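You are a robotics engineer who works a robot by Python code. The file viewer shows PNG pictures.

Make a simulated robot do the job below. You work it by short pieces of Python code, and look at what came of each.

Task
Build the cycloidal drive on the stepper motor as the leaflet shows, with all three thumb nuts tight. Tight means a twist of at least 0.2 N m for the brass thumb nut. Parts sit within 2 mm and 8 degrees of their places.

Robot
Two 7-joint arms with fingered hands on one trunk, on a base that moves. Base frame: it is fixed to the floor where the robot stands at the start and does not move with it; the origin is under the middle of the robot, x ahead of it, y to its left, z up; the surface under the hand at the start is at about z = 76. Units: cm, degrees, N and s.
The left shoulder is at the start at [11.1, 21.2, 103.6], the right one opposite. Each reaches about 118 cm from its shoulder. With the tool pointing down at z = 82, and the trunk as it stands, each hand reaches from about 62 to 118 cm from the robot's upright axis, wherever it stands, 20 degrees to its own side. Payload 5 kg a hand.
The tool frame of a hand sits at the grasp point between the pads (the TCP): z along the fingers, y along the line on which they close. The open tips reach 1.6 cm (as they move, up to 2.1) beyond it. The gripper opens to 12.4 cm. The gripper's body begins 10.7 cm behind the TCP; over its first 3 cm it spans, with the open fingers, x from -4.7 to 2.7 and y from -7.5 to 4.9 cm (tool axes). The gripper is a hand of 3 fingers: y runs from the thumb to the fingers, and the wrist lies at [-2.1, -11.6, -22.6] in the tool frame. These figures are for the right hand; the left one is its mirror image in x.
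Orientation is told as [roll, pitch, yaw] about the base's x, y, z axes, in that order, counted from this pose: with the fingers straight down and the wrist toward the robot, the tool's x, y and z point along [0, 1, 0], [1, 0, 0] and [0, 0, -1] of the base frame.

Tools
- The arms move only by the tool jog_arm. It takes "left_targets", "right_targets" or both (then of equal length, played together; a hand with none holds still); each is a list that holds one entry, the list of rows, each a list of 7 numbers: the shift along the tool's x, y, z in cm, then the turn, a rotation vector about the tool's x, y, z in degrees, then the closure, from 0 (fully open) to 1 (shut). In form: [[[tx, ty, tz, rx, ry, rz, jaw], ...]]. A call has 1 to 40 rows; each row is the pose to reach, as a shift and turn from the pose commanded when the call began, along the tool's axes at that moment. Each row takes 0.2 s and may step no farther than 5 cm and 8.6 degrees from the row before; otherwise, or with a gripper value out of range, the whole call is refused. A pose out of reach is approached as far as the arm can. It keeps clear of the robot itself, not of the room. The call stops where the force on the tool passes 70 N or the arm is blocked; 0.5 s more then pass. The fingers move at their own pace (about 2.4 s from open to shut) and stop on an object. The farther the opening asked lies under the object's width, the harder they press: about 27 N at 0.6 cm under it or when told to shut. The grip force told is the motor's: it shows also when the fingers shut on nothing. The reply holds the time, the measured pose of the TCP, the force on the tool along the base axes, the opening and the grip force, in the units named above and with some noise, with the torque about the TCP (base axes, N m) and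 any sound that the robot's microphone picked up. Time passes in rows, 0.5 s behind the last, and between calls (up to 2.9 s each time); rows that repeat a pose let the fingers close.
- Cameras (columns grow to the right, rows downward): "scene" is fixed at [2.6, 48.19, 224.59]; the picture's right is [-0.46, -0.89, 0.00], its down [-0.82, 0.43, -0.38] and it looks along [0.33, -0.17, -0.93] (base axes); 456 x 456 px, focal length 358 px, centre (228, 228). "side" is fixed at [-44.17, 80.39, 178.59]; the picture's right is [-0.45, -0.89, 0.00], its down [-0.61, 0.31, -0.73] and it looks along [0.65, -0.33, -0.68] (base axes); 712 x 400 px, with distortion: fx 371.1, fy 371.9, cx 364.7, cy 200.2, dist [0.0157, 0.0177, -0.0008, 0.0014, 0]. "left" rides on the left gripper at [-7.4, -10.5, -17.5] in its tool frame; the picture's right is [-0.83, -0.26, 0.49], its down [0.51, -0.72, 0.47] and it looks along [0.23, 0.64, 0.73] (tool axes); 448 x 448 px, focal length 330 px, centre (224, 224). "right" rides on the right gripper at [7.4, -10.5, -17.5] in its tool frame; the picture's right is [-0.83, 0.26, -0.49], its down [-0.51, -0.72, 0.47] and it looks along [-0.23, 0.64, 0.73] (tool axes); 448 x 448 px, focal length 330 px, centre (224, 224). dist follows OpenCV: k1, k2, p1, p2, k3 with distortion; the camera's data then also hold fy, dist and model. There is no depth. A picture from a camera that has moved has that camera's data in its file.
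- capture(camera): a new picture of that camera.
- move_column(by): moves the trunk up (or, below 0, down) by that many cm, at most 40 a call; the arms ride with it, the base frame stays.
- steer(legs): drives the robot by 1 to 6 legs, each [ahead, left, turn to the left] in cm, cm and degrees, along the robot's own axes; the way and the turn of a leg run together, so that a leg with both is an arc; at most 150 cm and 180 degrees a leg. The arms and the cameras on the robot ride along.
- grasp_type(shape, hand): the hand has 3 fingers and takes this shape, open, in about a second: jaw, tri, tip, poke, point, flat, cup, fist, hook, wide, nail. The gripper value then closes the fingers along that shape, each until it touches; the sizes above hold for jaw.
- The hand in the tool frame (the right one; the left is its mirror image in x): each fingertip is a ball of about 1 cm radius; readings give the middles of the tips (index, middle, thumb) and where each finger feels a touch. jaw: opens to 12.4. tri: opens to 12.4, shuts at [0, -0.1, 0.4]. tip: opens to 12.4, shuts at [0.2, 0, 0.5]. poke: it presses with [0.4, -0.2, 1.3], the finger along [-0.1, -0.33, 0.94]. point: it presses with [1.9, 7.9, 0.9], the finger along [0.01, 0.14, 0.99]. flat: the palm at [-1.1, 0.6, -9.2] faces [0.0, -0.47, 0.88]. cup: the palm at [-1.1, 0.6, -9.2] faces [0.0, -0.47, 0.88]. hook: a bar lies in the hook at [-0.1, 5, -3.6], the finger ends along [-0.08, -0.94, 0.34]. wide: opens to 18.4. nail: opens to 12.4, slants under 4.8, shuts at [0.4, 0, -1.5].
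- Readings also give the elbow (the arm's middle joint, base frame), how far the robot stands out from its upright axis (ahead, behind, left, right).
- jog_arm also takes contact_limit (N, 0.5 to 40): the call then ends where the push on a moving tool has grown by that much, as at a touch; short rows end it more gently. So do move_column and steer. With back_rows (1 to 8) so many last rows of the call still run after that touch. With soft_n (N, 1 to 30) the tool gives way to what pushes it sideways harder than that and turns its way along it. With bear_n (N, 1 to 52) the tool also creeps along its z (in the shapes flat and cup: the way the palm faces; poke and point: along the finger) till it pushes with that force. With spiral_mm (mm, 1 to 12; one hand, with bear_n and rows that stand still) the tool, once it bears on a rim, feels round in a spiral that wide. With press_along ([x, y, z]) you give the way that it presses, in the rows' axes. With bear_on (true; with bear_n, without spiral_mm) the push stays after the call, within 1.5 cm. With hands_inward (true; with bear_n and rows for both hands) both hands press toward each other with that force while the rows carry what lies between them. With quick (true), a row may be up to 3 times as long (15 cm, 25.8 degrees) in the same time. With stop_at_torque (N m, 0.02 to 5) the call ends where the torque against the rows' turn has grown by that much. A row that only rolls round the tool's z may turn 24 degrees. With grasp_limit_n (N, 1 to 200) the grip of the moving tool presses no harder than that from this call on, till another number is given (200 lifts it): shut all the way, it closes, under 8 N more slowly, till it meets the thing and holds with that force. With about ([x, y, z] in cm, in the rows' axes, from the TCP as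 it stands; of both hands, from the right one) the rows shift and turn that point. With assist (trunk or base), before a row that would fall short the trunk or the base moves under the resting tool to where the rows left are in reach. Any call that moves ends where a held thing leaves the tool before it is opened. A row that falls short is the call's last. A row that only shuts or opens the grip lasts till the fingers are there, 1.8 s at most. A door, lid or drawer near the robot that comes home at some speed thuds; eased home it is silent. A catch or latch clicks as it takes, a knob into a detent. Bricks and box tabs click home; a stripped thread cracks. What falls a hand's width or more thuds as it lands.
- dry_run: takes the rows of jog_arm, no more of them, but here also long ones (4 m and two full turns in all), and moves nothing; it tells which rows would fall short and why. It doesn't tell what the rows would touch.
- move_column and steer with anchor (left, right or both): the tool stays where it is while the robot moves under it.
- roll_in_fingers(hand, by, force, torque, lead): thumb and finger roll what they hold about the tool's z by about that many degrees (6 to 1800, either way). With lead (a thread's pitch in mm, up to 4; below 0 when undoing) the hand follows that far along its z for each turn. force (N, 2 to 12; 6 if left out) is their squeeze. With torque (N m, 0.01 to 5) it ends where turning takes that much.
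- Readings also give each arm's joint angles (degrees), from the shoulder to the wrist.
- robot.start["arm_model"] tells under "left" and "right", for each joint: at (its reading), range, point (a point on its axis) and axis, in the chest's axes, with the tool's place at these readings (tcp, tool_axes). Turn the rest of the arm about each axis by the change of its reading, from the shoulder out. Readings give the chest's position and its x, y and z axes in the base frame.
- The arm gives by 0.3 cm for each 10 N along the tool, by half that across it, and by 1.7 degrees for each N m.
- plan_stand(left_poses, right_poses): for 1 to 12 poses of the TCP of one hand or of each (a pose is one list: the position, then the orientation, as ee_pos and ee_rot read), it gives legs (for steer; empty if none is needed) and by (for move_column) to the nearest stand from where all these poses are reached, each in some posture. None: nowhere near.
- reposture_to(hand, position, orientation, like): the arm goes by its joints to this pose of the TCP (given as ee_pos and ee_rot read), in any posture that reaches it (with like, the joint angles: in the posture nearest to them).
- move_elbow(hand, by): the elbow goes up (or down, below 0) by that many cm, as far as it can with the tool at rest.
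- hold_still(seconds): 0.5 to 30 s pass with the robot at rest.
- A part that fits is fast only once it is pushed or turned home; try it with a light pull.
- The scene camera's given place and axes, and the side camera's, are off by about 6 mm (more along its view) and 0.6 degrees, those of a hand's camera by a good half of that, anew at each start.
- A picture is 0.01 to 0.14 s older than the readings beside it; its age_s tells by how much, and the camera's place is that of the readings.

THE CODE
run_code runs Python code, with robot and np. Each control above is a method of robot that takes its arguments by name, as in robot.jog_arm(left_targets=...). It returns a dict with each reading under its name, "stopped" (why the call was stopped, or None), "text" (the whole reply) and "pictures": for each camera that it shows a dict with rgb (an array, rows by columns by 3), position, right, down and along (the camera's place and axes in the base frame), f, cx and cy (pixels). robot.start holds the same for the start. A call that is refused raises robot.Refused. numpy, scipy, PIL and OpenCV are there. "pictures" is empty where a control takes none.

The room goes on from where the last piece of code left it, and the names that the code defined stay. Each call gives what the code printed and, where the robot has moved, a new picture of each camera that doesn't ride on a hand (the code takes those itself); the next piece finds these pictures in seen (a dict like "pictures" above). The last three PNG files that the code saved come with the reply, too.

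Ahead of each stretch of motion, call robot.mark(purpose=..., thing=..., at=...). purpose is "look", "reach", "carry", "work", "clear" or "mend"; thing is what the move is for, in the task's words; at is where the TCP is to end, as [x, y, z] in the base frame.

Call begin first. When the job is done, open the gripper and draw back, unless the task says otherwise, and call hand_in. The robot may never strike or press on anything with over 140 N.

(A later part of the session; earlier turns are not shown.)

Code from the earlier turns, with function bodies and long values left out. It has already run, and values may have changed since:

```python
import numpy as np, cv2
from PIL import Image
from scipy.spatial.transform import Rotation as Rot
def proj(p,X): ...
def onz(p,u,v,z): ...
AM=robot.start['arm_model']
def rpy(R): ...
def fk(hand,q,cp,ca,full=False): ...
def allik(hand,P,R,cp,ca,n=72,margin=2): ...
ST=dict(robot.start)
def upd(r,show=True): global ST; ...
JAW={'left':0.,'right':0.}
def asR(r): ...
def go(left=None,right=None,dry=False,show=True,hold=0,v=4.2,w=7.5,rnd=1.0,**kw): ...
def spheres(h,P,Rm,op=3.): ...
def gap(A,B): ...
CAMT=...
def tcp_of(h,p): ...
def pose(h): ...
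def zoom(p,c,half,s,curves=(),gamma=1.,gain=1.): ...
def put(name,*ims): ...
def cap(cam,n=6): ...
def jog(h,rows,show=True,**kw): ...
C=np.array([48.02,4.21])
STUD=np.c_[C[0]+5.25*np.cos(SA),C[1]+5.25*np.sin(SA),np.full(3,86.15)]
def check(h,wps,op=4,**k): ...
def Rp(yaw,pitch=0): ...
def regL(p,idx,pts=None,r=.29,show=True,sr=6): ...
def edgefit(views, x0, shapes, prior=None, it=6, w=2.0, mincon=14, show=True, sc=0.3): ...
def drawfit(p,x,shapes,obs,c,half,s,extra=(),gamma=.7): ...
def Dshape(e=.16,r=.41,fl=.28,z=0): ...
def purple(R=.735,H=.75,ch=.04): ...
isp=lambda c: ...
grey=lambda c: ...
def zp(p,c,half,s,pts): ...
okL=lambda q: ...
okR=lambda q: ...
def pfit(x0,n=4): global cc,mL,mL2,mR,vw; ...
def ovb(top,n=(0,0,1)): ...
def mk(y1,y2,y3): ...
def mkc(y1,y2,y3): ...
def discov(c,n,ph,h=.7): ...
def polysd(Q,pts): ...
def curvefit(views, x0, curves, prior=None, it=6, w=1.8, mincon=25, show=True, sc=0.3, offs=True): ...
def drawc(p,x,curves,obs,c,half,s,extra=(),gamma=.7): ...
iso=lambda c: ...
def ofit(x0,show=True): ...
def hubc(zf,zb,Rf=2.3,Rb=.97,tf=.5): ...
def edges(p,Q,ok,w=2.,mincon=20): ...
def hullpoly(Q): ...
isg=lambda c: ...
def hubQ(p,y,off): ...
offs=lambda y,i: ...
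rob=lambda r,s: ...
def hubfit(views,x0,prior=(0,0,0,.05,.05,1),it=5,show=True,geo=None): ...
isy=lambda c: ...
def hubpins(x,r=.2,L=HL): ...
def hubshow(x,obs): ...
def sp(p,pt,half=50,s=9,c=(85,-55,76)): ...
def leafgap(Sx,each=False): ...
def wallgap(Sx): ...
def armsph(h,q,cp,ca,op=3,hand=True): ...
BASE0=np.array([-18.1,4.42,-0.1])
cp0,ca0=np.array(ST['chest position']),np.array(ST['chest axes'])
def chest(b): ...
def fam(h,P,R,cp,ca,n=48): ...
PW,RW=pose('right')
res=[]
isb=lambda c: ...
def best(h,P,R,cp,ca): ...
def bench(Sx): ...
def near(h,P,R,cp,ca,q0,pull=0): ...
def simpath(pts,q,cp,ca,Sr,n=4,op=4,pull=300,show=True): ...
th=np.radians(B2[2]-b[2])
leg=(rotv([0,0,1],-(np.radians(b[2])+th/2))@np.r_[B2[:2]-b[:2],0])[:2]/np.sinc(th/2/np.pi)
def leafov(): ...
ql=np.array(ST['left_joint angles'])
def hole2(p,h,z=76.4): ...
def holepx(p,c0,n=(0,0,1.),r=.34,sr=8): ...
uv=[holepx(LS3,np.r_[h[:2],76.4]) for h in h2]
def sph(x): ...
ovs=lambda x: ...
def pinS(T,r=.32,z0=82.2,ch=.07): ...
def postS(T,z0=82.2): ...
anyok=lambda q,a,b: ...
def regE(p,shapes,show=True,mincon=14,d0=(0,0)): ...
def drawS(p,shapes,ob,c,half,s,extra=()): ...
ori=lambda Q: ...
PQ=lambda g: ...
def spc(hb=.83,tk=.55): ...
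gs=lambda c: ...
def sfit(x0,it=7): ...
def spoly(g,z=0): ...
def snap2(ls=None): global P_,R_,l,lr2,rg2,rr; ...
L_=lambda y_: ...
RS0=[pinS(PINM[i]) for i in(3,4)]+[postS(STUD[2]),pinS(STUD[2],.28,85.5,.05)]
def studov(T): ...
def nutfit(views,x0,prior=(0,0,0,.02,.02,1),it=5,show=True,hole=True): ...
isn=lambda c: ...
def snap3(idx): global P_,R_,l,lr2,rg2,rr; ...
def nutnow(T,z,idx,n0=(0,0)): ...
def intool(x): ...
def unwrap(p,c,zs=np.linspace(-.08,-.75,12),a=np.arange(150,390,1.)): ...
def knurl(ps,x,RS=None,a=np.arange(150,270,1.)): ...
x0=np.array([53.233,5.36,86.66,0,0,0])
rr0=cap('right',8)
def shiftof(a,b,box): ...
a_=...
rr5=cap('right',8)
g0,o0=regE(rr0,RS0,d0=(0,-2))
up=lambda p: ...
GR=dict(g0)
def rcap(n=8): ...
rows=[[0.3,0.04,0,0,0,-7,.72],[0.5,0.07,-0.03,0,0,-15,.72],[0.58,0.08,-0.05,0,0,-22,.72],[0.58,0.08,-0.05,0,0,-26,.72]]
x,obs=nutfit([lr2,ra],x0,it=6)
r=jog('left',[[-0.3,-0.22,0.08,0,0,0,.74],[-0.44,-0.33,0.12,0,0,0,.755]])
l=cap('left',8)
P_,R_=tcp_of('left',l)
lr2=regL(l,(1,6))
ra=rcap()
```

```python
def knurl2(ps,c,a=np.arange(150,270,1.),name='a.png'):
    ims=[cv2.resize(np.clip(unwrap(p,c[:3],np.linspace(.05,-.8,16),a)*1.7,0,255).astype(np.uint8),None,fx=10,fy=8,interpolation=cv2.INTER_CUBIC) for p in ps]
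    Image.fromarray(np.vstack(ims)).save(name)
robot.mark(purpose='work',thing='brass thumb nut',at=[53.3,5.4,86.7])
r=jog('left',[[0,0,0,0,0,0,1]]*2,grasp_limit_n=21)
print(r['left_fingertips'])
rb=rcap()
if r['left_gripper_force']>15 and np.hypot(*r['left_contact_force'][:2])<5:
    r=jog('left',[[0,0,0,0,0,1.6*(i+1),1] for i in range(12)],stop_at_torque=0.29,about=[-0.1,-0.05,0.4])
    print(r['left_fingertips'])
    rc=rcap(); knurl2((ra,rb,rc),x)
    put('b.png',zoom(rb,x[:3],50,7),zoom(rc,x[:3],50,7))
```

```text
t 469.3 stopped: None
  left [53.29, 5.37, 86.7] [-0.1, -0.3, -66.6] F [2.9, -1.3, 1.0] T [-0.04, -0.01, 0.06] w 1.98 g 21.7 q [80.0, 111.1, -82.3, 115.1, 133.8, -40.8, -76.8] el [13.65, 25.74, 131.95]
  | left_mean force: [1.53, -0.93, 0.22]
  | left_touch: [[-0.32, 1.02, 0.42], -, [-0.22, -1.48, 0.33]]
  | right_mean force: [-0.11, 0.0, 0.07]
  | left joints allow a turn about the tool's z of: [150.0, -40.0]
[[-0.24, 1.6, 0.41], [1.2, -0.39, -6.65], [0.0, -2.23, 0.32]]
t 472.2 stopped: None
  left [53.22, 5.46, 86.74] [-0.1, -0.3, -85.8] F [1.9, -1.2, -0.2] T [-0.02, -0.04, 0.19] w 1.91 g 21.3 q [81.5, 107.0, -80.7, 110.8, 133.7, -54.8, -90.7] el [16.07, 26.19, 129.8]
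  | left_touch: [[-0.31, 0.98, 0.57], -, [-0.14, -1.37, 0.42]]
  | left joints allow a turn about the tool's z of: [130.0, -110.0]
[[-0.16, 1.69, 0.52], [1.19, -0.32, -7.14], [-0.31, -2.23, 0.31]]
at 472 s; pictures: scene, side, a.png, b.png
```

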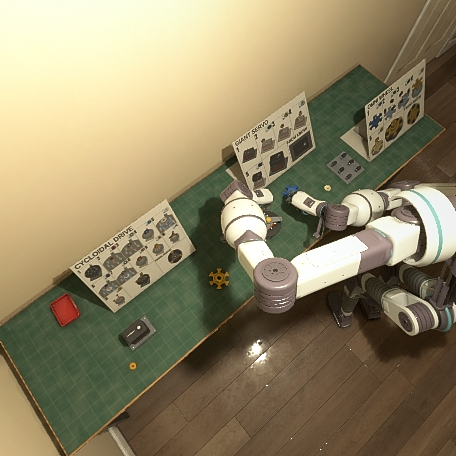

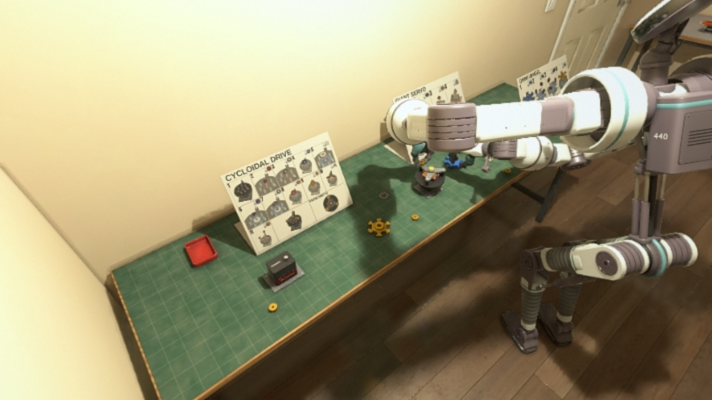

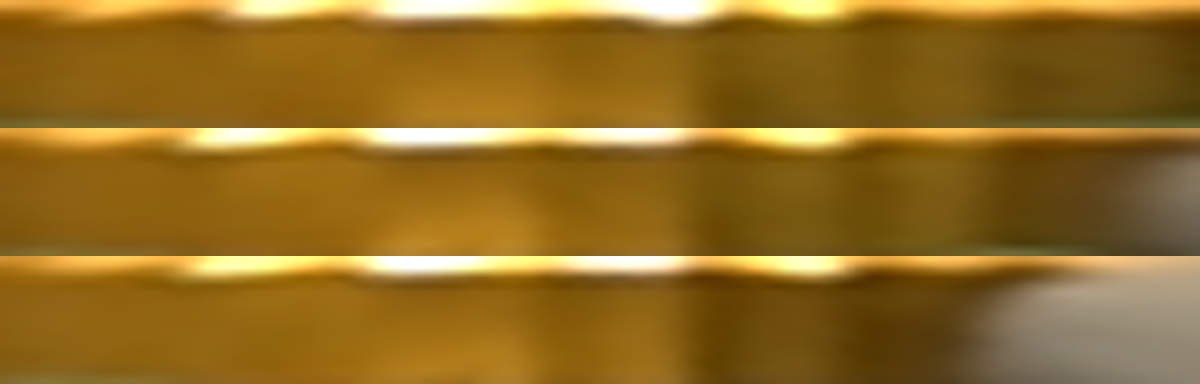

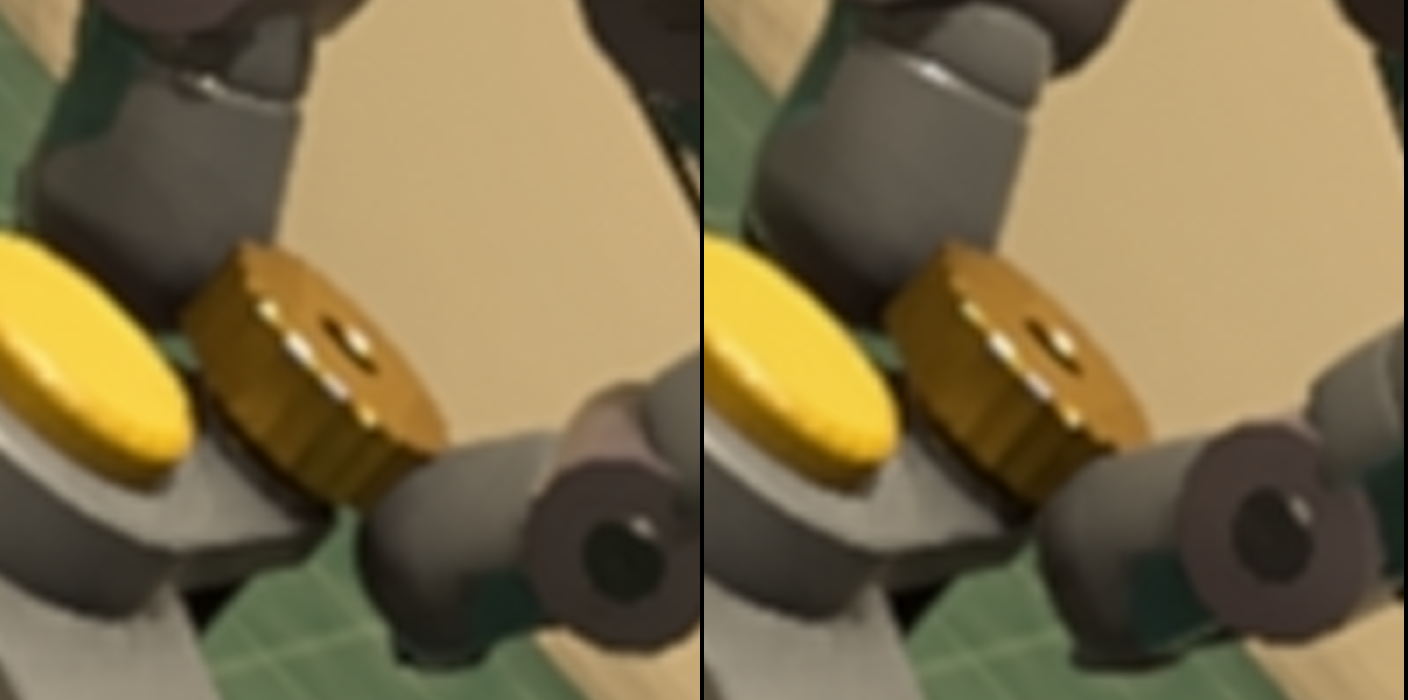

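```python
ps=[rc]
for k in range(2):
    r=jog('left',[[0,0,0,0,0,1.2*(i+1),1] for i in range(3)],stop_at_torque=0.14,about=[-0.15,-0.15,0.4])
    print(r['left_fingertips']); ps.append(rcap())
knurl2(ps,x)
```

```text
t 473.2 stopped: None
  left [52.95, 5.45, 86.64] [-0.4, -0.2, -89.4] F [-2.5, -2.5, -0.7] T [-0.08, 0.02, 0.13] w 2.01 g 20.9 q [81.5, 106.2, -80.3, 110.1, 133.4, -57.6, -92.8] el [16.9, 26.05, 129.41]
  | left_touch: [[-0.44, 1.06, 0.49], -, [-0.01, -1.28, 0.35]]
  | left joints allow a turn about the tool's z of: [120.0, -60.0]
[[-0.55, 1.58, 0.52], [1.19, -0.32, -7.14], [-0.09, -2.08, 0.32]]
t 474.1 stopped: None
  left [52.93, 5.35, 86.63] [-0.5, -0.4, -92.9] F [-6.5, -2.2, 1.1] T [0.0, 0.01, 0.21] w 2.03 g 20.7 q [81.6, 105.3, -79.9, 109.3, 133.1, -60.1, -95.2] el [17.31, 26.29, 129.22]
  | left_touch: [[-0.33, 0.97, 0.52], -, [0.02, -1.45, 0.31]]
  | left joints allow a turn about the tool's z of: [120.0, -60.0]
[[-0.55, 1.58, 0.52], [1.19, -0.32, -7.14], [-0.22, -2.17, 0.26]]
at 474 s; pictures: scene, side, a.png
```

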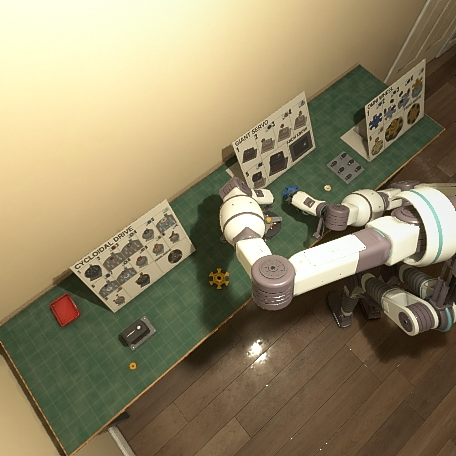

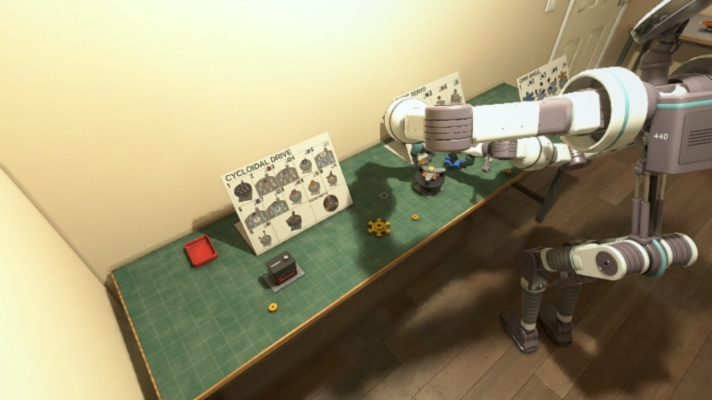

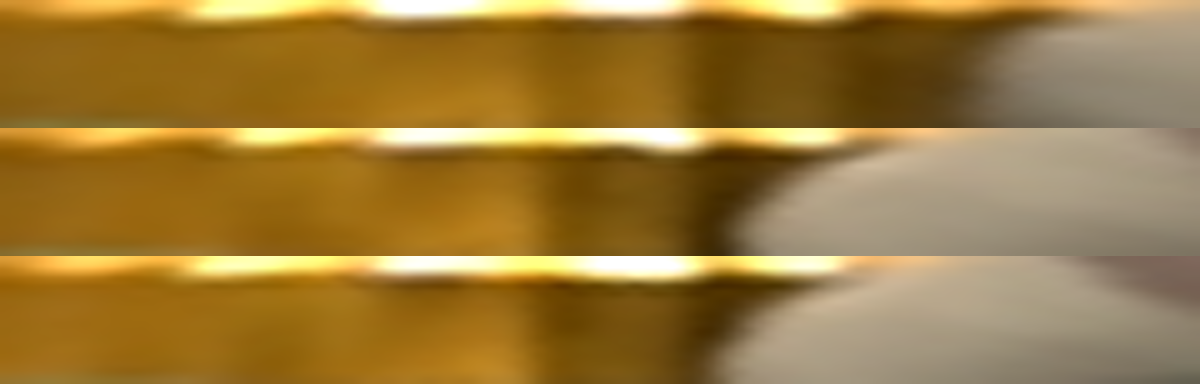

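```python
print(len(RS0),[type(s) for s in RS0])
cp,ca=np.array(ST['chest position']),np.array(ST['chest axes'])
print(cp,ca)
s=cap('scene',8);d=cap('side',8);l=cap('left',8)
NA=np.array([35.4,18.5,77.17]); NB=np.array([22.35,78.13,77.17])
print(proj(l,NA))
put('a.png',zoom(s,NA,20,12,[NA]),zoom(d,NA,20,12,[NA]))
```

```text
4 [<class 'numpy.ndarray'>, <class 'numpy.ndarray'>, <class 'numpy.ndarray'>, <class 'numpy.ndarray'>]
[  6.05 -41.46 123.96] [[ 8.574e-01 -2.132e-01 -4.685e-01]
 [ 2.414e-01  9.704e-01  2.000e-04]
 [ 4.546e-01 -1.132e-01  8.835e-01]]
[680.59616537 398.33204569]
at 474 s; pictures: a.png
```

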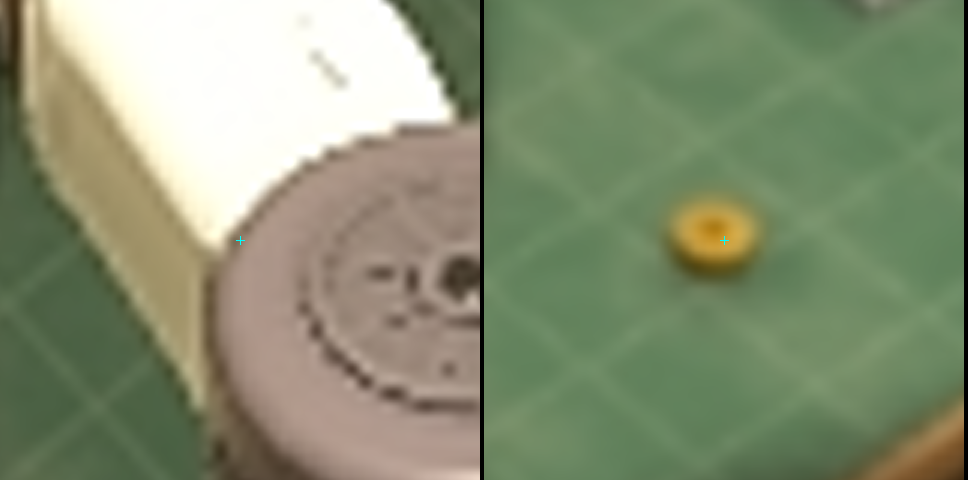

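```python
NA=onz(d,*(proj(d,NA)+np.array([-11,-9])/12),77.17); print(NA)
q=np.array(ST['left_joint angles']); Sr=armsph('right',ST['right_joint angles'],cp,ca,2)
for ya,ys in ((-60,-25),(-35,-25),(-90,-30)):
    print('--- pick yaw',ya)
    q2=simpath([([53,5.4,86.7],-93),([52,6,92],-90),([40,16,91],ya),([*NA[:2],84],ya),([*NA[:2],76.5],ya),([37,15,91],ya),([46.45,-.8,91],ys),([46.45,-.8,86.7],ys)],q,cp,ca,Sr,n=1,op=4)
for y_ in(-5,-17,-30,-40):
    q3=near('left',np.array([46.45,-.8,86.7]),Rp(y_),cp,ca,q2,300); print(y_,q3.round(0),[round(gap(armsph('left',q3,cp,ca,op),Sr),1) for op in(4,12.4)])
```

```text
[35.90275038 18.59054768 77.17      ]
--- pick yaw -60
[52.  6. 92.] -90 [ 82. 110. -76. 112. 135. -62. -92.] el [ 14.  26. 132.] leaf [16.8 54.3 60.5] right 7.4
[40. 16. 91.] -60 [ 89. 130. -94. 117. 141. -49. -89.] el [ -2.  22. 136.] leaf [27.1 67.4 73.5] right 17.0
[36. 19. 84.] -60 [  93.  129. -106.  113.  141.  -46.  -99.] el [ -2.  23. 134.] leaf [29.  70.7 75.3] right 18.1
[36. 19. 76.] -60 [  98.  124. -116.  109.  142.  -41. -104.] el [  1.  25. 130.] leaf [27.1 69.9 74.6] right 20.4
[37. 15. 91.] -60 [ 89. 133. -96. 120. 141. -48. -91.] el [ -4.  21. 137.] leaf [29.4 67.5 73.6] right 14.7
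[46. -1. 91.] -25 [ 46. 130. -68. 141. 161.   8. -66.] el [ 15.  18. 150.] leaf [19.2 51.2 57.3] right 2.7
[46. -1. 87.] -25 [ 41. 125. -68. 139. 150.  13. -58.] el [ 19.  20. 147.] leaf [17.2 51.2 57.3] right 2.5
--- pick yaw -35
[52.  6. 92.] -90 [ 82. 110. -76. 112. 135. -62. -92.] el [ 14.  26. 132.] leaf [16.8 54.3 60.5] right 7.4
[40. 16. 91.] -35 [ 81. 134. -94. 123. 146. -28. -76.] el [ -2.  20. 141.] leaf [26.7 68.5 74.6] right 18.6
[36. 19. 84.] -35 [  88.  133. -107.  119.  147.  -27.  -86.] el [ -4.  21. 137.] leaf [28.7 71.1 75.7] right 19.7
[36. 19. 76.] -35 [  97.  128. -118.  114.  143.  -24.  -87.] el [ -3.  23. 131.] leaf [26.6 70.6 75.2] right 21.1
[37. 15. 91.] -35 [ 85. 138. -98. 126. 141. -29. -74.] el [ -6.  19. 141.] leaf [28.9 68.4 74.5] right 16.6
[46. -1. 91.] -25 [ 46. 130. -68. 141. 161.   8. -66.] el [ 15.  18. 150.] leaf [19.2 51.2 57.3] right 2.7
[46. -1. 87.] -25 [ 41. 125. -68. 139. 150.  13. -58.] el [ 19.  20. 147.] leaf [17.2 51.2 57.3] right 2.5
--- pick yaw -90
[52.  6. 92.] -90 [ 82. 110. -76. 112. 135. -62. -92.] el [ 14.  26. 132.] leaf [16.8 54.3 60.5] right 7.4
[40. 16. 91.] -90 [  84.  123.  -88.  111.  140.  -65. -110.] el [  4.  24. 136.] leaf [28.4 67.3 73.4] right 15.1
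[36. 19. 84.] -90 [  84.  122.  -99.  108.  141.  -61. -120.] el [  5.  24. 135.] leaf [30.3 69.5 74.3] right 16.8
[36. 19. 76.] -90 [  89.  116. -109.  104.  140.  -56. -123.] el [  8.  26. 131.] leaf [28.8 68.7 73.5] right 19.7
[37. 15. 91.] -90 [  85.  127.  -90.  115.  139.  -64. -111.] el [  2.  23. 137.] leaf [30.8 67.4 73.5] right 13.0
[46. -1. 91.] -30 [ 46. 130. -67. 140. 137.   4. -46.] el [ 15.  18. 150.] leaf [19.3 50.8 56.9] right 2.4
[46. -1. 87.] -30 [ 41. 125. -68. 138. 136.   9. -48.] el [ 19.  20. 147.] leaf [17.3 50.9 57. ] right 2.1
Traceback (most recent call last):
  File "code234", line 7, in <module>
    q3=near('left',np.array([46.45,-.8,86.7]),Rp(y_),cp,ca,q2,300); print(y_,q3.round(0),[round(gap(armsph('left',q3,cp,ca,op),Sr),1) for op in(4,12.4)])
                                                                             ^^^^^^^^
AttributeError: 'NoneType' object has no attribute 'round'
at 474 s; pictures: none, as the robot has not moved
```

```python
print(AM['left']['range'],BASE0,cp0,ca0)
import time
t0=time.time()
PR,RR=pose('right'); print(PR,rpy(RR))
rgL=np.array(AM['left']['range']); rgR=np.array(AM['right']['range'])
def marg(Q,rg): return np.minimum(Q-rg[:,0],rg[:,1]-Q).min(1)
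def best(h,P,R,cp,ca,good=True):
    Q=allik(h,np.array(P,float),asR(R),cp,ca,36,4)
    if good and len(Q): Q=Q[(Q[:,2]<-20)&(Q[:,0]>0)]
    if not len(Q): return -1,None
    m=marg(Q,rgL if h=='left' else rgR); i=np.argmax(m); return round(m[i]),Q[i].round(0)
for b in [(-18.1,4.42,0),(-18,-10,0),(-18,-20,10),(-20,-10,20),(-25,0,15),(-15,-25,0),(-15,-30,-14),(-25,-10,0)]:
    c1,c2=chest(np.array(b)); print(b)
    print('  A',best('left',[35.9,18.6,76.5],Rp(-30),c1,c2),'S2',best('left',[46.45,-.8,86.7],Rp(-17),c1,c2))
    print('  B',best('left',[22.35,78.13,76.5],Rp(20),c1,c2),'S1',best('left',[44.47,8.07,86.7],Rp(42.6),c1,c2),'S1b',best('left',[44.47,8.07,86.7],Rp(-137),c1,c2))
    print('  R',best('right',PR,RR,c1,c2,False))
print(time.time()-t0)
```

```text
[[-66.0, 170.0], [-23.0, 147.0], [-147.0, 147.0], [2.0, 144.0], [-164.0, 164.0], [-115.0, 115.0], [-172.0, 172.0]] [-18.1    4.42  -0.1 ] [-12.51   4.97 124.01] [[ 0.8843 -0.0042 -0.4668]
 [ 0.0047  1.      0.    ]
 [ 0.4668 -0.0022  0.8844]]
[ 49.81719363 -10.98131603  83.06940671] [-15.13441752 -17.58112415  24.2511301 ]
(-18.1, 4.42, 0)
  A (13, array([ 31.,  35., -22., 131.,  30., -78.,  11.])) S2 (25, array([ 82.,  29., -69., 119.,  31., -87.,  59.]))
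  B (35, array([  93.,  110., -106.,  109.,   46.,  -19.,   53.])) S1 (21, array([ 126.,   23., -118.,  119.,   61.,  -94.,  142.])) S1b (41, array([110.,  35., -95.,  95., 120., -74., -85.]))
  R (18, array([ 31.,  -1.,  -1., 126.,   7., -74., -25.]))
(-18, -10, 0)
  A (16, array([ 27.,  64., -21., 128.,  47., -55.,  16.])) S2 (19, array([ 52.,  26., -28., 125.,  24., -95.,  25.]))
  B (42, array([ 50., 105., -77.,  86.,   0.,   7., 110.])) S1 (18, array([ 120.,   45., -112.,  126.,   49.,  -96.,  129.])) S1b (40, array([ 118.,   47., -107.,   97.,  -53.,   75.,   82.]))
  R (22, array([ 115.,   34., -118.,  122.,   11.,  -72.,   89.]))
(-18, -20, 10)
  A (26, array([ 41.,  62., -31., 118.,  60., -53.,  -1.])) S2 (24, array([ 55.,  25., -29., 120.,  31., -91.,  16.]))
  B (36, array([  97.,   88., -102.,   65.,  128.,  -26.,  -34.])) S1 (22, array([ 120.,   44., -112.,  122.,   47.,  -88.,  118.])) S1b (31, array([ 115.,   41., -103.,   88.,  125.,  -84., -106.]))
  R (22, array([ 115.,   33., -117.,  122.,   14.,  -80.,   94.]))
(-20, -10, 20)
  A (28, array([ 42.,  21., -21., 116.,  39., -84., -16.])) S2 (34, array([ 83.,  21., -68., 110.,  37., -78.,  40.]))
  B (63, array([ 47.,  74., -31.,  81.,  76., -40.,   0.])) S1 (28, array([ 123.,   18., -113.,  112.,   54.,  -87.,  123.])) S1b (34, array([ 118.,   17., -107.,   78.,  -49.,   81.,   75.]))
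  R (14, array([ 28.,   1.,   1., 130.,  -7., -74., -10.]))
(-25, 0, 15)
  A (30, array([ 44.,  15., -24., 114.,  30., -85., -10.])) S2 (40, array([106.,  17., -93., 102.,  45., -65.,  62.]))
  B (49, array([ 36.,  79., -27.,  95.,  62., -38.,  24.])) S1 (30, array([ 127.,    9., -117.,  103.,   61.,  -84.,  128.])) S1b (34, array([ 115.,   12., -104.,   70.,  -50.,   81.,   78.]))
  R (21, array([ 32.,   7.,   7., 123.,   6., -72., -15.]))
(-15, -25, 0)
  A (23, array([ 114.,   93., -121.,  121.,   65.,  -25.,    8.])) S2 (15, array([ 46.,  51., -23., 129.,  42., -79.,  28.]))
  B (51, array([ 34.,  96., -66.,  55.,   9.,  29., 102.])) S1 (13, array([ 82.,  67., -70., 131.,  35., -98., 103.])) S1b (33, array([ 119.,   61., -108.,   98.,  -55.,   82.,   72.]))
  R (28, array([ 113.,   15., -115.,  116.,   17.,  -82.,   93.]))
(-15, -30, -14)
  A (25, array([  99.,  113., -112.,  119.,   89.,  -16.,  -18.])) S2 (12, array([ 91.,  96., -86., 132.,  46., -45.,  53.]))
  B (25, array([  33.,   86., -121.,   27., -108.,  -55.,  -91.])) S1 (8, array([ 108.,   94., -103.,  136.,   38.,  -84.,  108.])) S1b (27, array([ 95.,  85., -83., 102., -60.,  88.,  69.]))
  R (24, array([ 88.,   1., -92., 104.,   5., -84.,  62.]))
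(-25, -10, 0)
  A (25, array([ 35.,  54., -20., 119.,  50., -62.,   6.])) S2 (29, array([ 70.,  37., -47., 115.,  35., -82.,  38.]))
  B (48, array([ 66.,  99., -81.,  82., 115., -13., -10.])) S1 (24, array([ 130.,   39., -123.,  116.,   55.,  -84.,  128.])) S1b (35, array([ 117.,   41., -105.,   84.,  -51.,   80.,   77.]))
  R (31, array([ 108.,   36., -107.,  113.,   13.,  -66.,   77.]))
0.4432215690612793
at 474 s; pictures: none, as the robot has not moved
```

```python
print('stud px',[proj(GR,s_).round(0) for s_ in STUD])
for b in [(-22,-10,10),(-20,-5,5),(-24,-14,4)]:
    c1,c2=chest(np.array(b,float)); print('=====',b)
    q0=np.array([82,110,-76,112,135,-62,-92.]); P0,R0_=fk('left',q0,c1,c2)[:2]; y0=rpy(R0_)[2]; print(P0.round(0),y0)
    qr=near('right',PR,RR,c1,c2,np.array(ST['right_joint angles']),300); Sr=armsph('right',qr,c1,c2,2); print('R',qr.round(0))
    q2=simpath([(P0,y0),([22.35,78.1,86],-50),([22.35,78.1,76.5],-50),([24,60,91],-65),([44.47,8.07,91],-100),([44.47,8.07,86.7],-100),([44.47,8.07,86.7],-137),([44.47,8.07,86.7],-150),([42,10,92],-125),([35.9,18.6,86],-70),([35.9,18.6,76.5],-70),([37,15,91],-65),([46.45,-.8,91],-45),([46.45,-.8,86.7],-45),([46.45,-.8,86.7],-17),([46.45,-.8,86.7],-3)],q0,c1,c2,Sr,n=1)
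```

```text
stud px [array([138.,  57.]), array([ -9., -26.]), array([140., 135.])]
===== (-22, -10, 10)
[ 7. 53. 92.] -66.45368433250087
R [ 66.  45. -60. 122.   4. -75.  51.]
[22. 78. 86.] -50 [ 93.  81. -79.  56. 133. -76. -95.] el [-16.  60. 119.] leaf [ 81.1 110.6 115.5] right 50.4
[22. 78. 76.] -50 [  83.   75.  -78.   49.  137.  -72. -103.] el [-13.  60. 115.] leaf [ 80.  109.5 114.5] right 49.8
[24. 60. 91.] -65 [108.  87. -91.  88. 128. -72. -84.] el [-21.  61. 122.] leaf [ 66.1 111.8 116.7] right 50.9
[44.  8. 91.] -100 [111.  40. -91.  94. 117. -66. -65.] el [ 15.  47. 118.] leaf [23.6 58.6 64.7] right 8.7
[44.  8. 87.] -100 [107.  40. -92.  93. 115. -64. -67.] el [ 15.  47. 116.] leaf [21.7 58.5 64.8] right 8.2
[44.  8. 87.] -137 [108.  31. -92.  82. 120. -87. -99.] el [ 20.  41. 116.] leaf [20.9 60.1 66.2] right 10.0
[44.  8. 87.] -150 [ 107.   28.  -91.   80.  117.  -95. -108.] el [ 21.  39. 115.] leaf [19.3 60.4 66.4] right 10.2
[42. 10. 92.] -125 [108.  38. -86.  91. 119. -84. -85.] el [ 16.  46. 116.] leaf [26.3 62.5 68.6] right 10.2
[36. 19. 86.] -70 [103.  62. -90. 112. 100. -49. -38.] el [ -1.  57. 116.] leaf [30.  70.8 77.3] right 17.2
[36. 19. 76.] -70 [ 99.  59. -96. 107.  99. -41. -42.] el [  1.  56. 114.] leaf [27.6 70.6 77.9] right 20.1
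[37. 15. 91.] -65 [112.  59. -95. 116.  97. -48. -24.] el [  2.  56. 120.] leaf [29.6 67.4 73.5] right 14.3
[46. -1. 91.] -45 [109.  38. -90. 109.  69. -51.  21.] el [ 16.  46. 117.] leaf [19.9 50.  56.1] right 1.5
[46. -1. 87.] -45 [105.  38. -91. 108.  65. -49.  21.] el [ 15.  46. 114.] leaf [17.9 50.  56.2] right 0.9
[46. -1. 87.] -17 [ 99.  36. -85. 113.  43. -68.  56.] el [ 15.  44. 110.] leaf [17.  51.8 57.9] right 3.1
[46. -1. 87.] -3 [ 97.  33. -84. 114.  38. -78.  70.] el [ 16.  42. 109.] leaf [16.7 52.8 58.8] right 1.4
===== (-20, -5, 5)
[14. 56. 92.] -71.45368433250084
R [ 65.  46. -59. 124.   5. -72.  48.]
[22. 78. 86.] -50 [ 90.  94. -85.  71. 139. -67. -94.] el [-18.  65. 123.] leaf [ 81.1 112.7 117.7] right 51.3
[22. 78. 76.] -50 [  97.   89. -103.   66.  147.  -61. -103.] el [-14.  65. 121.] leaf [ 80.  111.8 116.8] right 51.0
[24. 60. 91.] -65 [108.  98. -93.  99. 127. -67. -81.] el [-22.  65. 123.] leaf [ 66.1 113.3 118.3] right 51.4
[44.  8. 91.] -100 [111.  45. -93. 101. 115. -61. -58.] el [ 19.  52. 119.] leaf [23.6 58.6 64.7] right 8.7
[44.  8. 87.] -100 [108.  44. -93. 100. 112. -59. -59.] el [ 19.  51. 116.] leaf [21.7 58.5 64.8] right 8.2
[44.  8. 87.] -137 [106.  36. -89.  90. 118. -83. -92.] el [ 23.  46. 115.] leaf [20.9 60.1 66.2] right 10.0
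[44.  8. 87.] -150 [ 105.   33.  -88.   87.  116.  -92. -101.] el [ 25.  43. 114.] leaf [19.3 60.3 66.4] right 10.2
[42. 10. 92.] -125 [108.  43. -87.  99. 118. -79. -79.] el [ 20.  50. 117.] leaf [26.4 62.5 68.6] right 10.2
[36. 19. 86.] -70 [102.  66. -91. 120.  93. -46. -28.] el [  4.  61. 117.] leaf [30.  70.8 77.3] right 17.1
[36. 19. 76.] -70 [ 97.  63. -97. 115.  89. -38. -31.] el [  5.  60. 114.] leaf [27.6 70.6 77.9] right 20.1
[37. 15. 91.] -65 [105.  63. -87. 123.  88. -49. -13.] el [  6.  60. 118.] leaf [29.6 67.4 73.5] right 14.3
[46. -1. 91.] -45 [104.  41. -86. 115.  62. -56.  29.] el [ 21.  49. 114.] leaf [19.9 50.  56.1] right 1.5
[46. -1. 87.] -45 [101.  40. -87. 113.  58. -54.  29.] el [ 20.  49. 112.] leaf [17.9 50.  56.2] right 0.9
[46. -1. 87.] -17 [ 98.  37. -85. 118.  40. -72.  63.] el [ 21.  46. 110.] leaf [17.  51.8 57.9] right 3.1
[46. -1. 87.] -3 [ 96.  34. -84. 118.  36. -83.  76.] el [ 22.  44. 108.] leaf [16.8 52.9 58.8] right 1.3
===== (-24, -14, 4)
[11. 46. 92.] -72.45368433250083
R [ 69.  32. -62. 115.   4. -75.  45.]
[22. 78. 86.] -50 [  86.   81.  -74.   42.  135.  -82. -102.] el [-12.  55. 118.] leaf [ 81.1 106.2 111.1] right 48.0
[22. 78. 76.] -50 [  80.   74.  -75.   31.  141.  -80. -110.] el [ -7.  54. 113.] leaf [ 80.  104.7 109.6] right 47.2
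[24. 60. 91.] -65 [ 60.  93. -48.  80. 133. -73. -92.] el [-19.  56. 124.] leaf [ 66.1 108.4 113.2] right 48.8
[44.  8. 91.] -100 [ 90.  47. -62.  94. 105. -81. -63.] el [ 12.  43. 108.] leaf [23.6 58.6 64.7] right 8.7
[44.  8. 87.] -100 [ 87.  46. -62.  92. 103. -79. -65.] el [ 11.  42. 106.] leaf [21.7 58.5 64.8] right 8.2
[44.  8. 87.] -137 [  93.   38.  -67.   82.  106. -100.  -97.] el [ 17.  37. 107.] leaf [20.9 60.1 66.2] right 10.0
[44.  8. 87.] -150 [  95.   36.  -71.   80.  106. -105. -107.] el [ 18.  36. 109.] leaf [19.3 60.4 66.4] right 10.2
[42. 10. 92.] -125 [ 95.  46. -67.  91. 112. -94. -84.] el [ 13.  42. 111.] leaf [26.3 62.5 68.6] right 10.2
[36. 19. 86.] -70 [ 80.  69. -63. 111.  99. -57. -43.] el [ -4.  53. 112.] leaf [30.  70.8 77.3] right 17.1
[36. 19. 76.] -70 [ 72.  65. -62. 106.  95. -52. -48.] el [ -4.  51. 108.] leaf [27.6 70.6 77.9] right 20.1
[37. 15. 91.] -65 [ 84.  67. -62. 114.  95. -59. -29.] el [ -2.  52. 113.] leaf [29.6 67.4 73.5] right 14.3
[46. -1. 91.] -45 [ 89.  46. -66. 110.  66. -63.  11.] el [ 12.  43. 107.] leaf [19.9 50.  56.1] right 1.5
[46. -1. 87.] -45 [ 86.  46. -66. 109.  64. -60.   9.] el [ 11.  42. 105.] leaf [17.9 50.  56.2] right 0.9
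[46. -1. 87.] -17 [ 83.  43. -65. 114.  42. -72.  44.] el [ 11.  41. 103.] leaf [17.  51.8 57.9] right 3.1
[46. -1. 87.] -3 [ 82.  41. -64. 115.  35. -82.  58.] el [ 12.  39. 102.] leaf [16.8 52.8 58.8] right 1.4
at 474 s; pictures: none, as the robot has not moved
```

```python
from scipy.optimize import minimize
b2=np.array([-22,-10,10.]); c1,c2=chest(b2)
cR,AR=CAMT['right']
def camat(P,R):
    B=AR@R.T; return P+R@cR,B
def prj(P,R,X):
    c,B=camat(P,R); v=(np.atleast_2d(X)-c)@B.T; return 224+330*v[:,:2]/v[:,2:]
print(prj(PR,RR,STUD).round(0))
SL=[spheres('left',np.array([46.45,-.8,z]),Rp(y_),op) for z,y_,op in((86.7,-45,4),(86.7,-17,4),(86.7,-3,4),(90,-30,12.4))]+[spheres('left',np.array([44.47,8.07,86.7]),Rp(y_),4) for y_ in(-100,-137)]
def terms(y):
    P=PR+y[:3]; R=Rot.from_rotvec(y[3:],degrees=True).as_matrix()@RR
    X=np.array([STUD[1]+[0,0,3.2],STUD[1]+[0,0,-1],STUD[2]+[0,0,3.2],STUD[2]+[0,0,-1]]); uv=prj(P,R,X)
    m=min(uv.min()-28,np.maximum(185-uv[:,0],115-uv[:,1]).min())
    S=spheres('right',P,R,2); gl=min(gap(S,s_) for s_ in SL)
    gm=(np.linalg.norm(S[0][:,:2]-C[:2],axis=1)-S[1]-6.8)[S[0][:,2]-S[1]<88].min(); gt=(S[0][:,2]-S[1]).min()
    return m,gl,gm,gt,uv,P,R
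def cost(y):
    m,gl,gm,gt,*_=terms(y)
    return (y[:3]**2).sum()+.05*(y[3:]**2).sum()+min(0,m)**2+30*min(0,gl-3.5)**2+30*min(0,gm-3)**2+30*min(0,gt-80.5)**2
print(terms(np.zeros(6))[:4])
res=min((minimize(cost,np.random.randn(6)*[2,2,1,6,6,6],method='Nelder-Mead',options=dict(maxiter=2500)) for i in range(4)),key=lambda s:s.fun)
m,gl,gm,gt,uv,PW,RW=terms(res.x); print(res.x.round(1),res.fun,m,gl,gm,gt,uv.round(0),PW,rpy(RW),camat(PW,RW)[0])
print(near('right',PW,RW,c1,c2,np.array([66,45,-60,122,4,-75,51.]),300))
dl=b2[:2]-np.array([0.09,-40.06]); th=10+14.2; a_=np.radians(-14.2+th/2)
leg=np.array([[np.cos(a_),np.sin(a_)],[-np.sin(a_),np.cos(a_)]])@dl/np.sinc(np.radians(th/2)/np.pi); print(leg,th)
# path of the riding left hand and the anchored right arm
qr=np.array(ST['right_joint angles']); ql=np.array([82,110,-76,112,135,-62,-92.])
for s_ in np.linspace(0,1,6):
    t_=th*s_; a2=np.radians(-14.2+t_/2); p_=np.array([0.09,-40.06])+np.array([[np.cos(a2),-np.sin(a2)],[np.sin(a2),np.cos(a2)]])@leg*s_*np.sinc(np.radians(t_/2)/np.pi)
    k1,k2=chest(np.r_[p_,-14.2+t_]); qr=near('right',PR,RR,k1,k2,qr,300); Sl=armsph('left',ql,k1,k2,4)
    print(p_.round(0),fk('left',ql,k1,k2)[0].round(0),qr.round(0),'gap',round(gap(Sl,armsph('right',qr,k1,k2,2)),1),leafgap(Sl,True))
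```

```text
[[132.  57.]
 [-20. -29.]
 [132. 136.]]
(np.float64(-127.16725213041605), np.float64(0.8652638037011671), np.float64(4.754536215236896), np.float64(81.32681402465238))
Traceback (most recent call last):
  File "code237", line 21, in <module>
    res=min((minimize(cost,np.random.randn(6)*[2,2,1,6,6,6],method='Nelder-Mead',options=dict(maxiter=2500)) for i in range(4)),key=lambda s:s.fun)
  File "code237", line 21, in <genexpr>
    res=min((minimize(cost,np.random.randn(6)*[2,2,1,6,6,6],method='Nelder-Mead',options=dict(maxiter=2500)) for i in range(4)),key=lambda s:s.fun)
             ~~~~~~~~^^^^^^^^^^^^^^^^^^^^^^^^^^^^^^^^^^^^^^^^^^^^^^^^^^^^^^^^^^^^^^^^^^^^^^^^^^^^^^^^^^^^^^^
  File "code237", line 18, in cost
    m,gl,gm,gt,*_=terms(y)
                  ~~~~~^^^
  File "code237", line 15, in terms
    gm=(np.linalg.norm(S[0][:,:2]-C[:2],axis=1)-S[1]-6.8)[S[0][:,2]-S[1]<88].min(); gt=(S[0][:,2]-S[1]).min()
ValueError: zero-size array to reduction operation minimum which has no identity
at 474 s; pictures: none, as the robot has not moved
```

```python
def terms(y):
    P=PR+y[:3]; R=Rot.from_rotvec(y[3:],degrees=True).as_matrix()@RR
    X=np.array([STUD[1]+[0,0,3.2],STUD[1]+[0,0,-1],STUD[2]+[0,0,3.2],STUD[2]+[0,0,-1]]); uv=prj(P,R,X)
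    m=min(uv.min()-28,np.maximum(185-uv[:,0],115-uv[:,1]).min())
    S=spheres('right',P,R,2); gl=min(gap(S,s_) for s_ in SL)
    gm=(np.hypot(np.maximum(0,np.linalg.norm(S[0][:,:2]-C[:2],axis=1)-6.8),np.maximum(0,S[0][:,2]-87))-S[1]).min(); gt=(S[0][:,2]-S[1]).min()
    return m,gl,gm,gt,uv,P,R
def cost(y):
    m,gl,gm,gt,*_=terms(y)
    return (y[:3]**2).sum()+.05*(y[3:]**2).sum()+min(0,m)**2+30*min(0,gl-3.5)**2+30*min(0,gm-3)**2+30*min(0,gt-79.5)**2
for res in sorted((minimize(cost,np.random.randn(6)*[2,2,1,6,6,6],method='Nelder-Mead',options=dict(maxiter=2000)) for i in range(5)),key=lambda s:-s.fun):
    m,gl,gm,gt,uv,PW,RW=terms(res.x); print(res.x.round(1),round(res.fun),np.round([m,gl,gm,gt],1),uv.round(0).tolist(),PW.round(1),rpy(RW).round(0),camat(PW,RW)[0].round(1))
print(near('right',PW,RW,c1,c2,np.array([66,45,-60,122,4,-75,51.]),300))
dl=b2[:2]-np.array([0.09,-40.06]); th=10+14.2; a_=np.radians(-14.2+th/2)
leg=np.array([[np.cos(a_),np.sin(a_)],[-np.sin(a_),np.cos(a_)]])@dl/np.sinc(np.radians(th/2)/np.pi); print(leg,th)
qr=np.array(ST['right_joint angles']); ql=np.array([82,110,-76,112,135,-62,-92.])
for s_ in np.linspace(0,1,6):
    t_=th*s_; a2=np.radians(-14.2+t_/2); p_=np.array([0.09,-40.06])+np.array([[np.cos(a2),-np.sin(a2)],[np.sin(a2),np.cos(a2)]])@leg*s_*np.sinc(np.radians(t_/2)/np.pi)
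    k1,k2=chest(np.r_[p_,-14.2+t_]); qr=near('right',PR,RR,k1,k2,qr,300); Sl=armsph('left',ql,k1,k2,4)
    print(p_.round(0),fk('left',ql,k1,k2)[0].round(0),qr.round(0),'gap',round(gap(Sl,armsph('right',qr,k1,k2,2)),1),leafgap(Sl,True))
```

```text
[  0.1   4.9  -0.5  -8.1 -12.7  -5.9] 5154 [-59.7  -2.9  -0.3  80.5] [[183.0, -32.0], [93.0, 36.0], [290.0, 175.0], [214.0, 217.0]] [49.9 -6.1 82.6] [-29. -26.  23.] [30.6  1.7 88.6]
[ 0.  -1.  -0.4 18.9  1.6 21.2] 42 [-0.3  3.3  6.8 80.6] [[46.0, 28.0], [28.0, 85.0], [137.0, 99.0], [111.0, 156.0]] [ 49.8 -12.   82.7] [  3. -26.  39.] [ 32.3 -17.8  94.1]
[-5.   0.7 -0.3 15.8 -5.7  0.6] 40 [-0.4  3.4  5.3 80.6] [[54.0, 28.0], [28.0, 89.0], [179.0, 119.0], [146.0, 171.0]] [ 44.8 -10.3  82.8] [ -1. -29.  19.] [25.7 -8.7 92.9]
[-0.3 -2.   2.7 10.2  0.6 21.1] 39 [-0.3  3.4  7.4 83.8] [[51.0, 28.0], [28.0, 78.0], [132.0, 116.0], [101.0, 163.0]] [ 49.5 -13.   85.8] [ -6. -23.  42.] [ 31.4 -17.   97.1]
[-2.6 -1.1  0.8 14.6 -0.9 12.6] 28 [-0.2  3.4  6.6 81.8] [[50.0, 28.0], [28.0, 84.0], [153.0, 113.0], [123.0, 165.0]] [ 47.2 -12.1  83.9] [ -2. -25.  32.] [ 28.7 -14.3  95. ]
[ 59.57708263  56.77817085 -55.57387059 125.5          8.5699726
 -47.15074449  55.46648922]
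[-23.34985095  29.44876211] 24.2
[  0. -40.] [52.  6. 92.] [ 62. -11. -88. 108. -19. -97.  47.] gap 7.6 [23.  16.7 54.4 60.6]
[ -3. -33.] [45. 17. 92.] [ 64.  -0. -81. 115. -16. -96.  46.] gap 17.4 [21.3 25.  66.9 72.9]
[ -7. -27.] [36. 27. 92.] [ 64.  11. -74. 120. -12. -93.  45.] gap 25.1 [22.2 36.3 79.2 85.2]
[-12. -21.] [27. 37. 92.] [ 65.  22. -69. 123.  -7. -88.  46.] gap 34.3 [27.5 48.5 91.2 97.3]
[-17. -15.] [17. 46. 92.] [ 65.  33. -62. 124.  -2. -82.  47.] gap 44.7 [ 34.2  61.  103.1 109.3]
[-22. -10.] [ 7. 53. 92.] [ 62.  44. -55. 122.   4. -75.  47.] gap 51.1 [ 41.8  73.7 114.6 119.7]
at 474 s; pictures: none, as the robot has not moved
```

```python
robot.mark(purpose='clear',thing='brass thumb nut',at=[51.5,8,92.5])
r=jog('left',[[0,0,0,0,0,0,.70]],show=False)
Pn,Rn=pose('left')
r=go(left=[(Pn+[0,0,2.8],Rn,.68,1.5),([51.5,8,92.5],Rp(-86),.6)],rnd=.7)
rz=rcap(); knurl2((ps[-1],rz),x)
robot.mark(purpose='reach',thing='brass thumb nut',at=[6,55,92.5])
r=robot.steer(legs=[[-23.35,29.45,24.2]],anchor='right'); upd(r); print(ST['robot x, y, heading'])
```

```text
t 477.9 stopped: None
  left [51.94, 8.15, 92.57] [0.3, 0.2, -86.4] F [-0.1, 0.2, 0.0] T [-0.01, -0.04, -0.02] w 4.5 g 0.1 q [82.8, 112.2, -77.1, 111.3, 135.6, -61.3, -91.3] el [12.38, 25.76, 132.3]
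  | left joints allow a turn about the tool's z of: [120.0, -110.0]
t 485.8 stopped: None
  left [4.99, 54.88, 92.35] [0.4, 0.2, -61.9] F [1.3, 0.8, 1.1] T [-0.01, 0.05, -0.01] w 4.49 g 0.0 q [82.8, 112.2, -77.0, 111.4, 135.6, -61.3, -91.2] el [-38.03, 54.81, 131.91]
  right [49.96, -10.54, 83.01] [-15.1, -17.6, 24.5] F [-0.1, -0.4, -0.7] T [-0.01, -0.03, 0.02] w 1.71 g 0.1 q [63.3, 43.8, -56.3, 123.1, 3.3, -75.9, 48.5] el [17.93, -55.68, 94.27]
[-21.51, -9.97, 10.4]
at 486 s; pictures: scene, side, a.png
```

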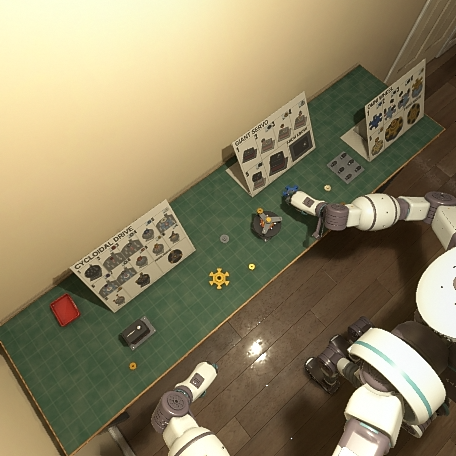

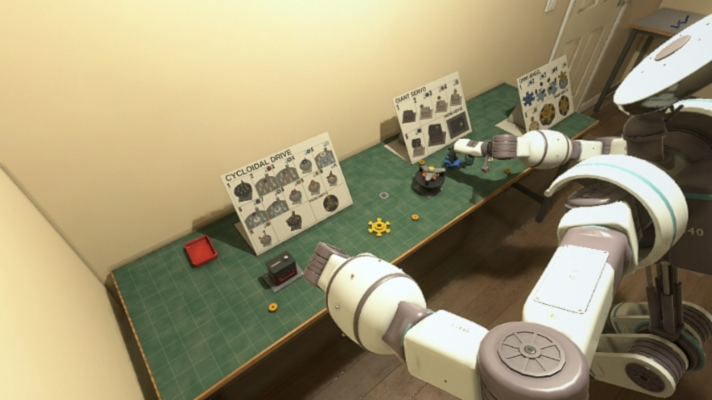

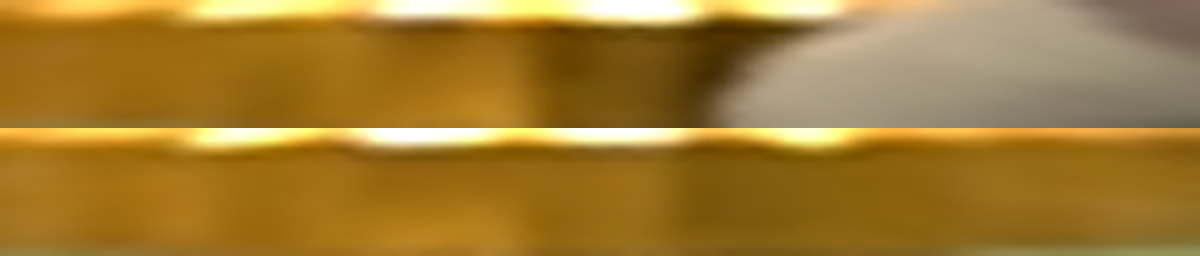

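```python
s=cap('scene',8);d=cap('side',8)
def blob(p,X,h=9):
    u,v=np.round(proj(p,X)).astype(int); im=p['rgb'][v-h:v+h+1,u-h:u+h+1].astype(float); w=np.clip(im[...,0]-im[...,1]+8,0,None); w[w<.3*w.max()]=0
    V,U=np.mgrid[v-h:v+h+1,u-h:u+h+1]; return np.array([(U*w).sum(),(V*w).sum()])/w.sum()+.5
for X in (NB,NA):
    print([onz(p,*blob(p,X),76.95).round(2) for p in (s,d)])
grid=lambda x0,x1,y0,y1,z:[np.array([[x0,y0,z],[x1,y0,z],[x1,y1,z],[x0,y1,z],[x0,y0,z]])]
put('a.png',zoom(s,[28,75,77],35,10,grid(27,38,67,78,76)+[NB]),zoom(d,[28,75,77],35,10,grid(27,38,67,78,76)+[NB]))
cp,ca=np.array(ST['chest position']),np.array(ST['chest axes'])
for y_ in(-20,-50,-70,-90):
    S=spheres('left',np.r_[NB[:2],76.5],Rp(y_),4); dx=np.maximum(0,np.maximum([27,67,76]-S[0],S[0]-[38,78,85])); print(y_,(np.linalg.norm(dx,axis=1)-S[1]).min().round(1),best('left',np.r_[NB[:2],76.5],Rp(y_),cp,ca))
```

```text
[array([21.75, 79.43, 76.95]), array([22.83, 78.14, 76.95])]
[array([35.05, 19.56, 76.95]), array([35.92, 18.51, 76.95])]
-20 -2.2 (62, array([ 53.,  82., -47.,  64., -49.,  50., 107.]))
-50 -1.1 (42, array([ 87.,  75., -83.,  47., -41.,  73.,  76.]))
-70 -0.4 (29, array([ 101.,   67., -108.,   35.,  -33.,   86.,   55.]))
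-90 -0.0 (17, array([ 103.,   58., -121.,   22.,  -29.,   98.,   35.]))
at 486 s; pictures: a.png
```

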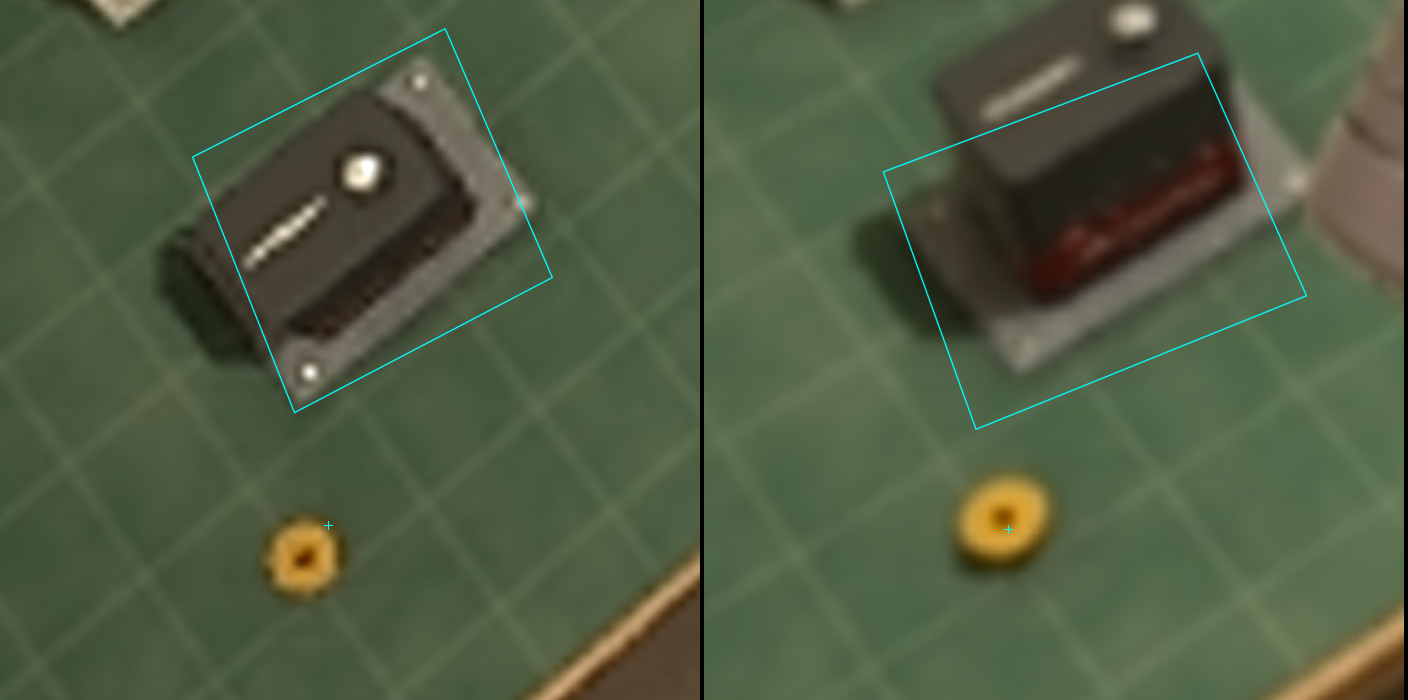

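```python
robot.mark(purpose='reach',thing='brass thumb nut',at=[22.6,78.2,76.5])
r=robot.grasp_type(shape='nail',hand='left'); upd(r,False); JAW['left']=0.
Rb=Rp(-60); Pb=np.r_[22.5,78.1,81.5]-Rb@np.array([-.35,-.15,0])
wl=[([17,72,89],Rb,.45,3.2),(Pb,Rb,.66,2.4)]; wr=[(PW,RW,.86,.8)]
check('left',wl)
r=go(left=wl,right=wr,dry=True)
if 'short' not in r['text'] or 'no row' in r['text'].lower() or 'all rows' in r['text'].lower(): r=go(left=wl,right=wr)
l=cap('left',8); rr=cap('right',8)
put('a.png',cv2.resize(l['rgb'],None,fx=1.7,fy=1.7,interpolation=cv2.INTER_CUBIC),cv2.resize(rr['rgb'],None,fx=1.7,fy=1.7,interpolation=cv2.INTER_CUBIC))
```

```text
rows 15 leaflet gap 17.8 other hand 57.6
rows 15 every row is in reach
left fingertips at the last pose, as now bent (base frame): [[26.4, 72.1, 81.1], [23.8, 79.2, 87.2], [19.4, 84.4, 81.3]]
right fingertips at the last pose, as now bent (base frame): [[48.3, -10.5, 84.2], [49.5, -12.5, 84.3], [45.8, -13.0, 82.8]]
t 490.8 stopped: None
  left [22.99, 78.05, 81.63] [0.1, -0.2, -60.1] F [-0.1, -0.5, 0.2] T [-0.01, -0.04, 0.02] w 4.25 g 0.0 q [84.8, 72.6, -69.0, 44.4, 127.6, -85.0, -107.0] el [-11.24, 58.8, 114.99]
  right [47.01, -12.26, 83.96] [-1.8, -25.1, 32.0] F [-0.6, -0.1, 0.1] T [0.0, -0.03, -0.01] w 1.71 g 0.0 q [55.3, 55.6, -51.2, 126.4, 8.7, -48.6, 53.1] el [12.04, -63.97, 98.39]
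  | left joints allow a turn about the tool's z of: [70.0, -70.0]
  | right joints allow a turn about the tool's z of: [130.0, -270.0]
at 491 s; pictures: scene, side, a.png
```

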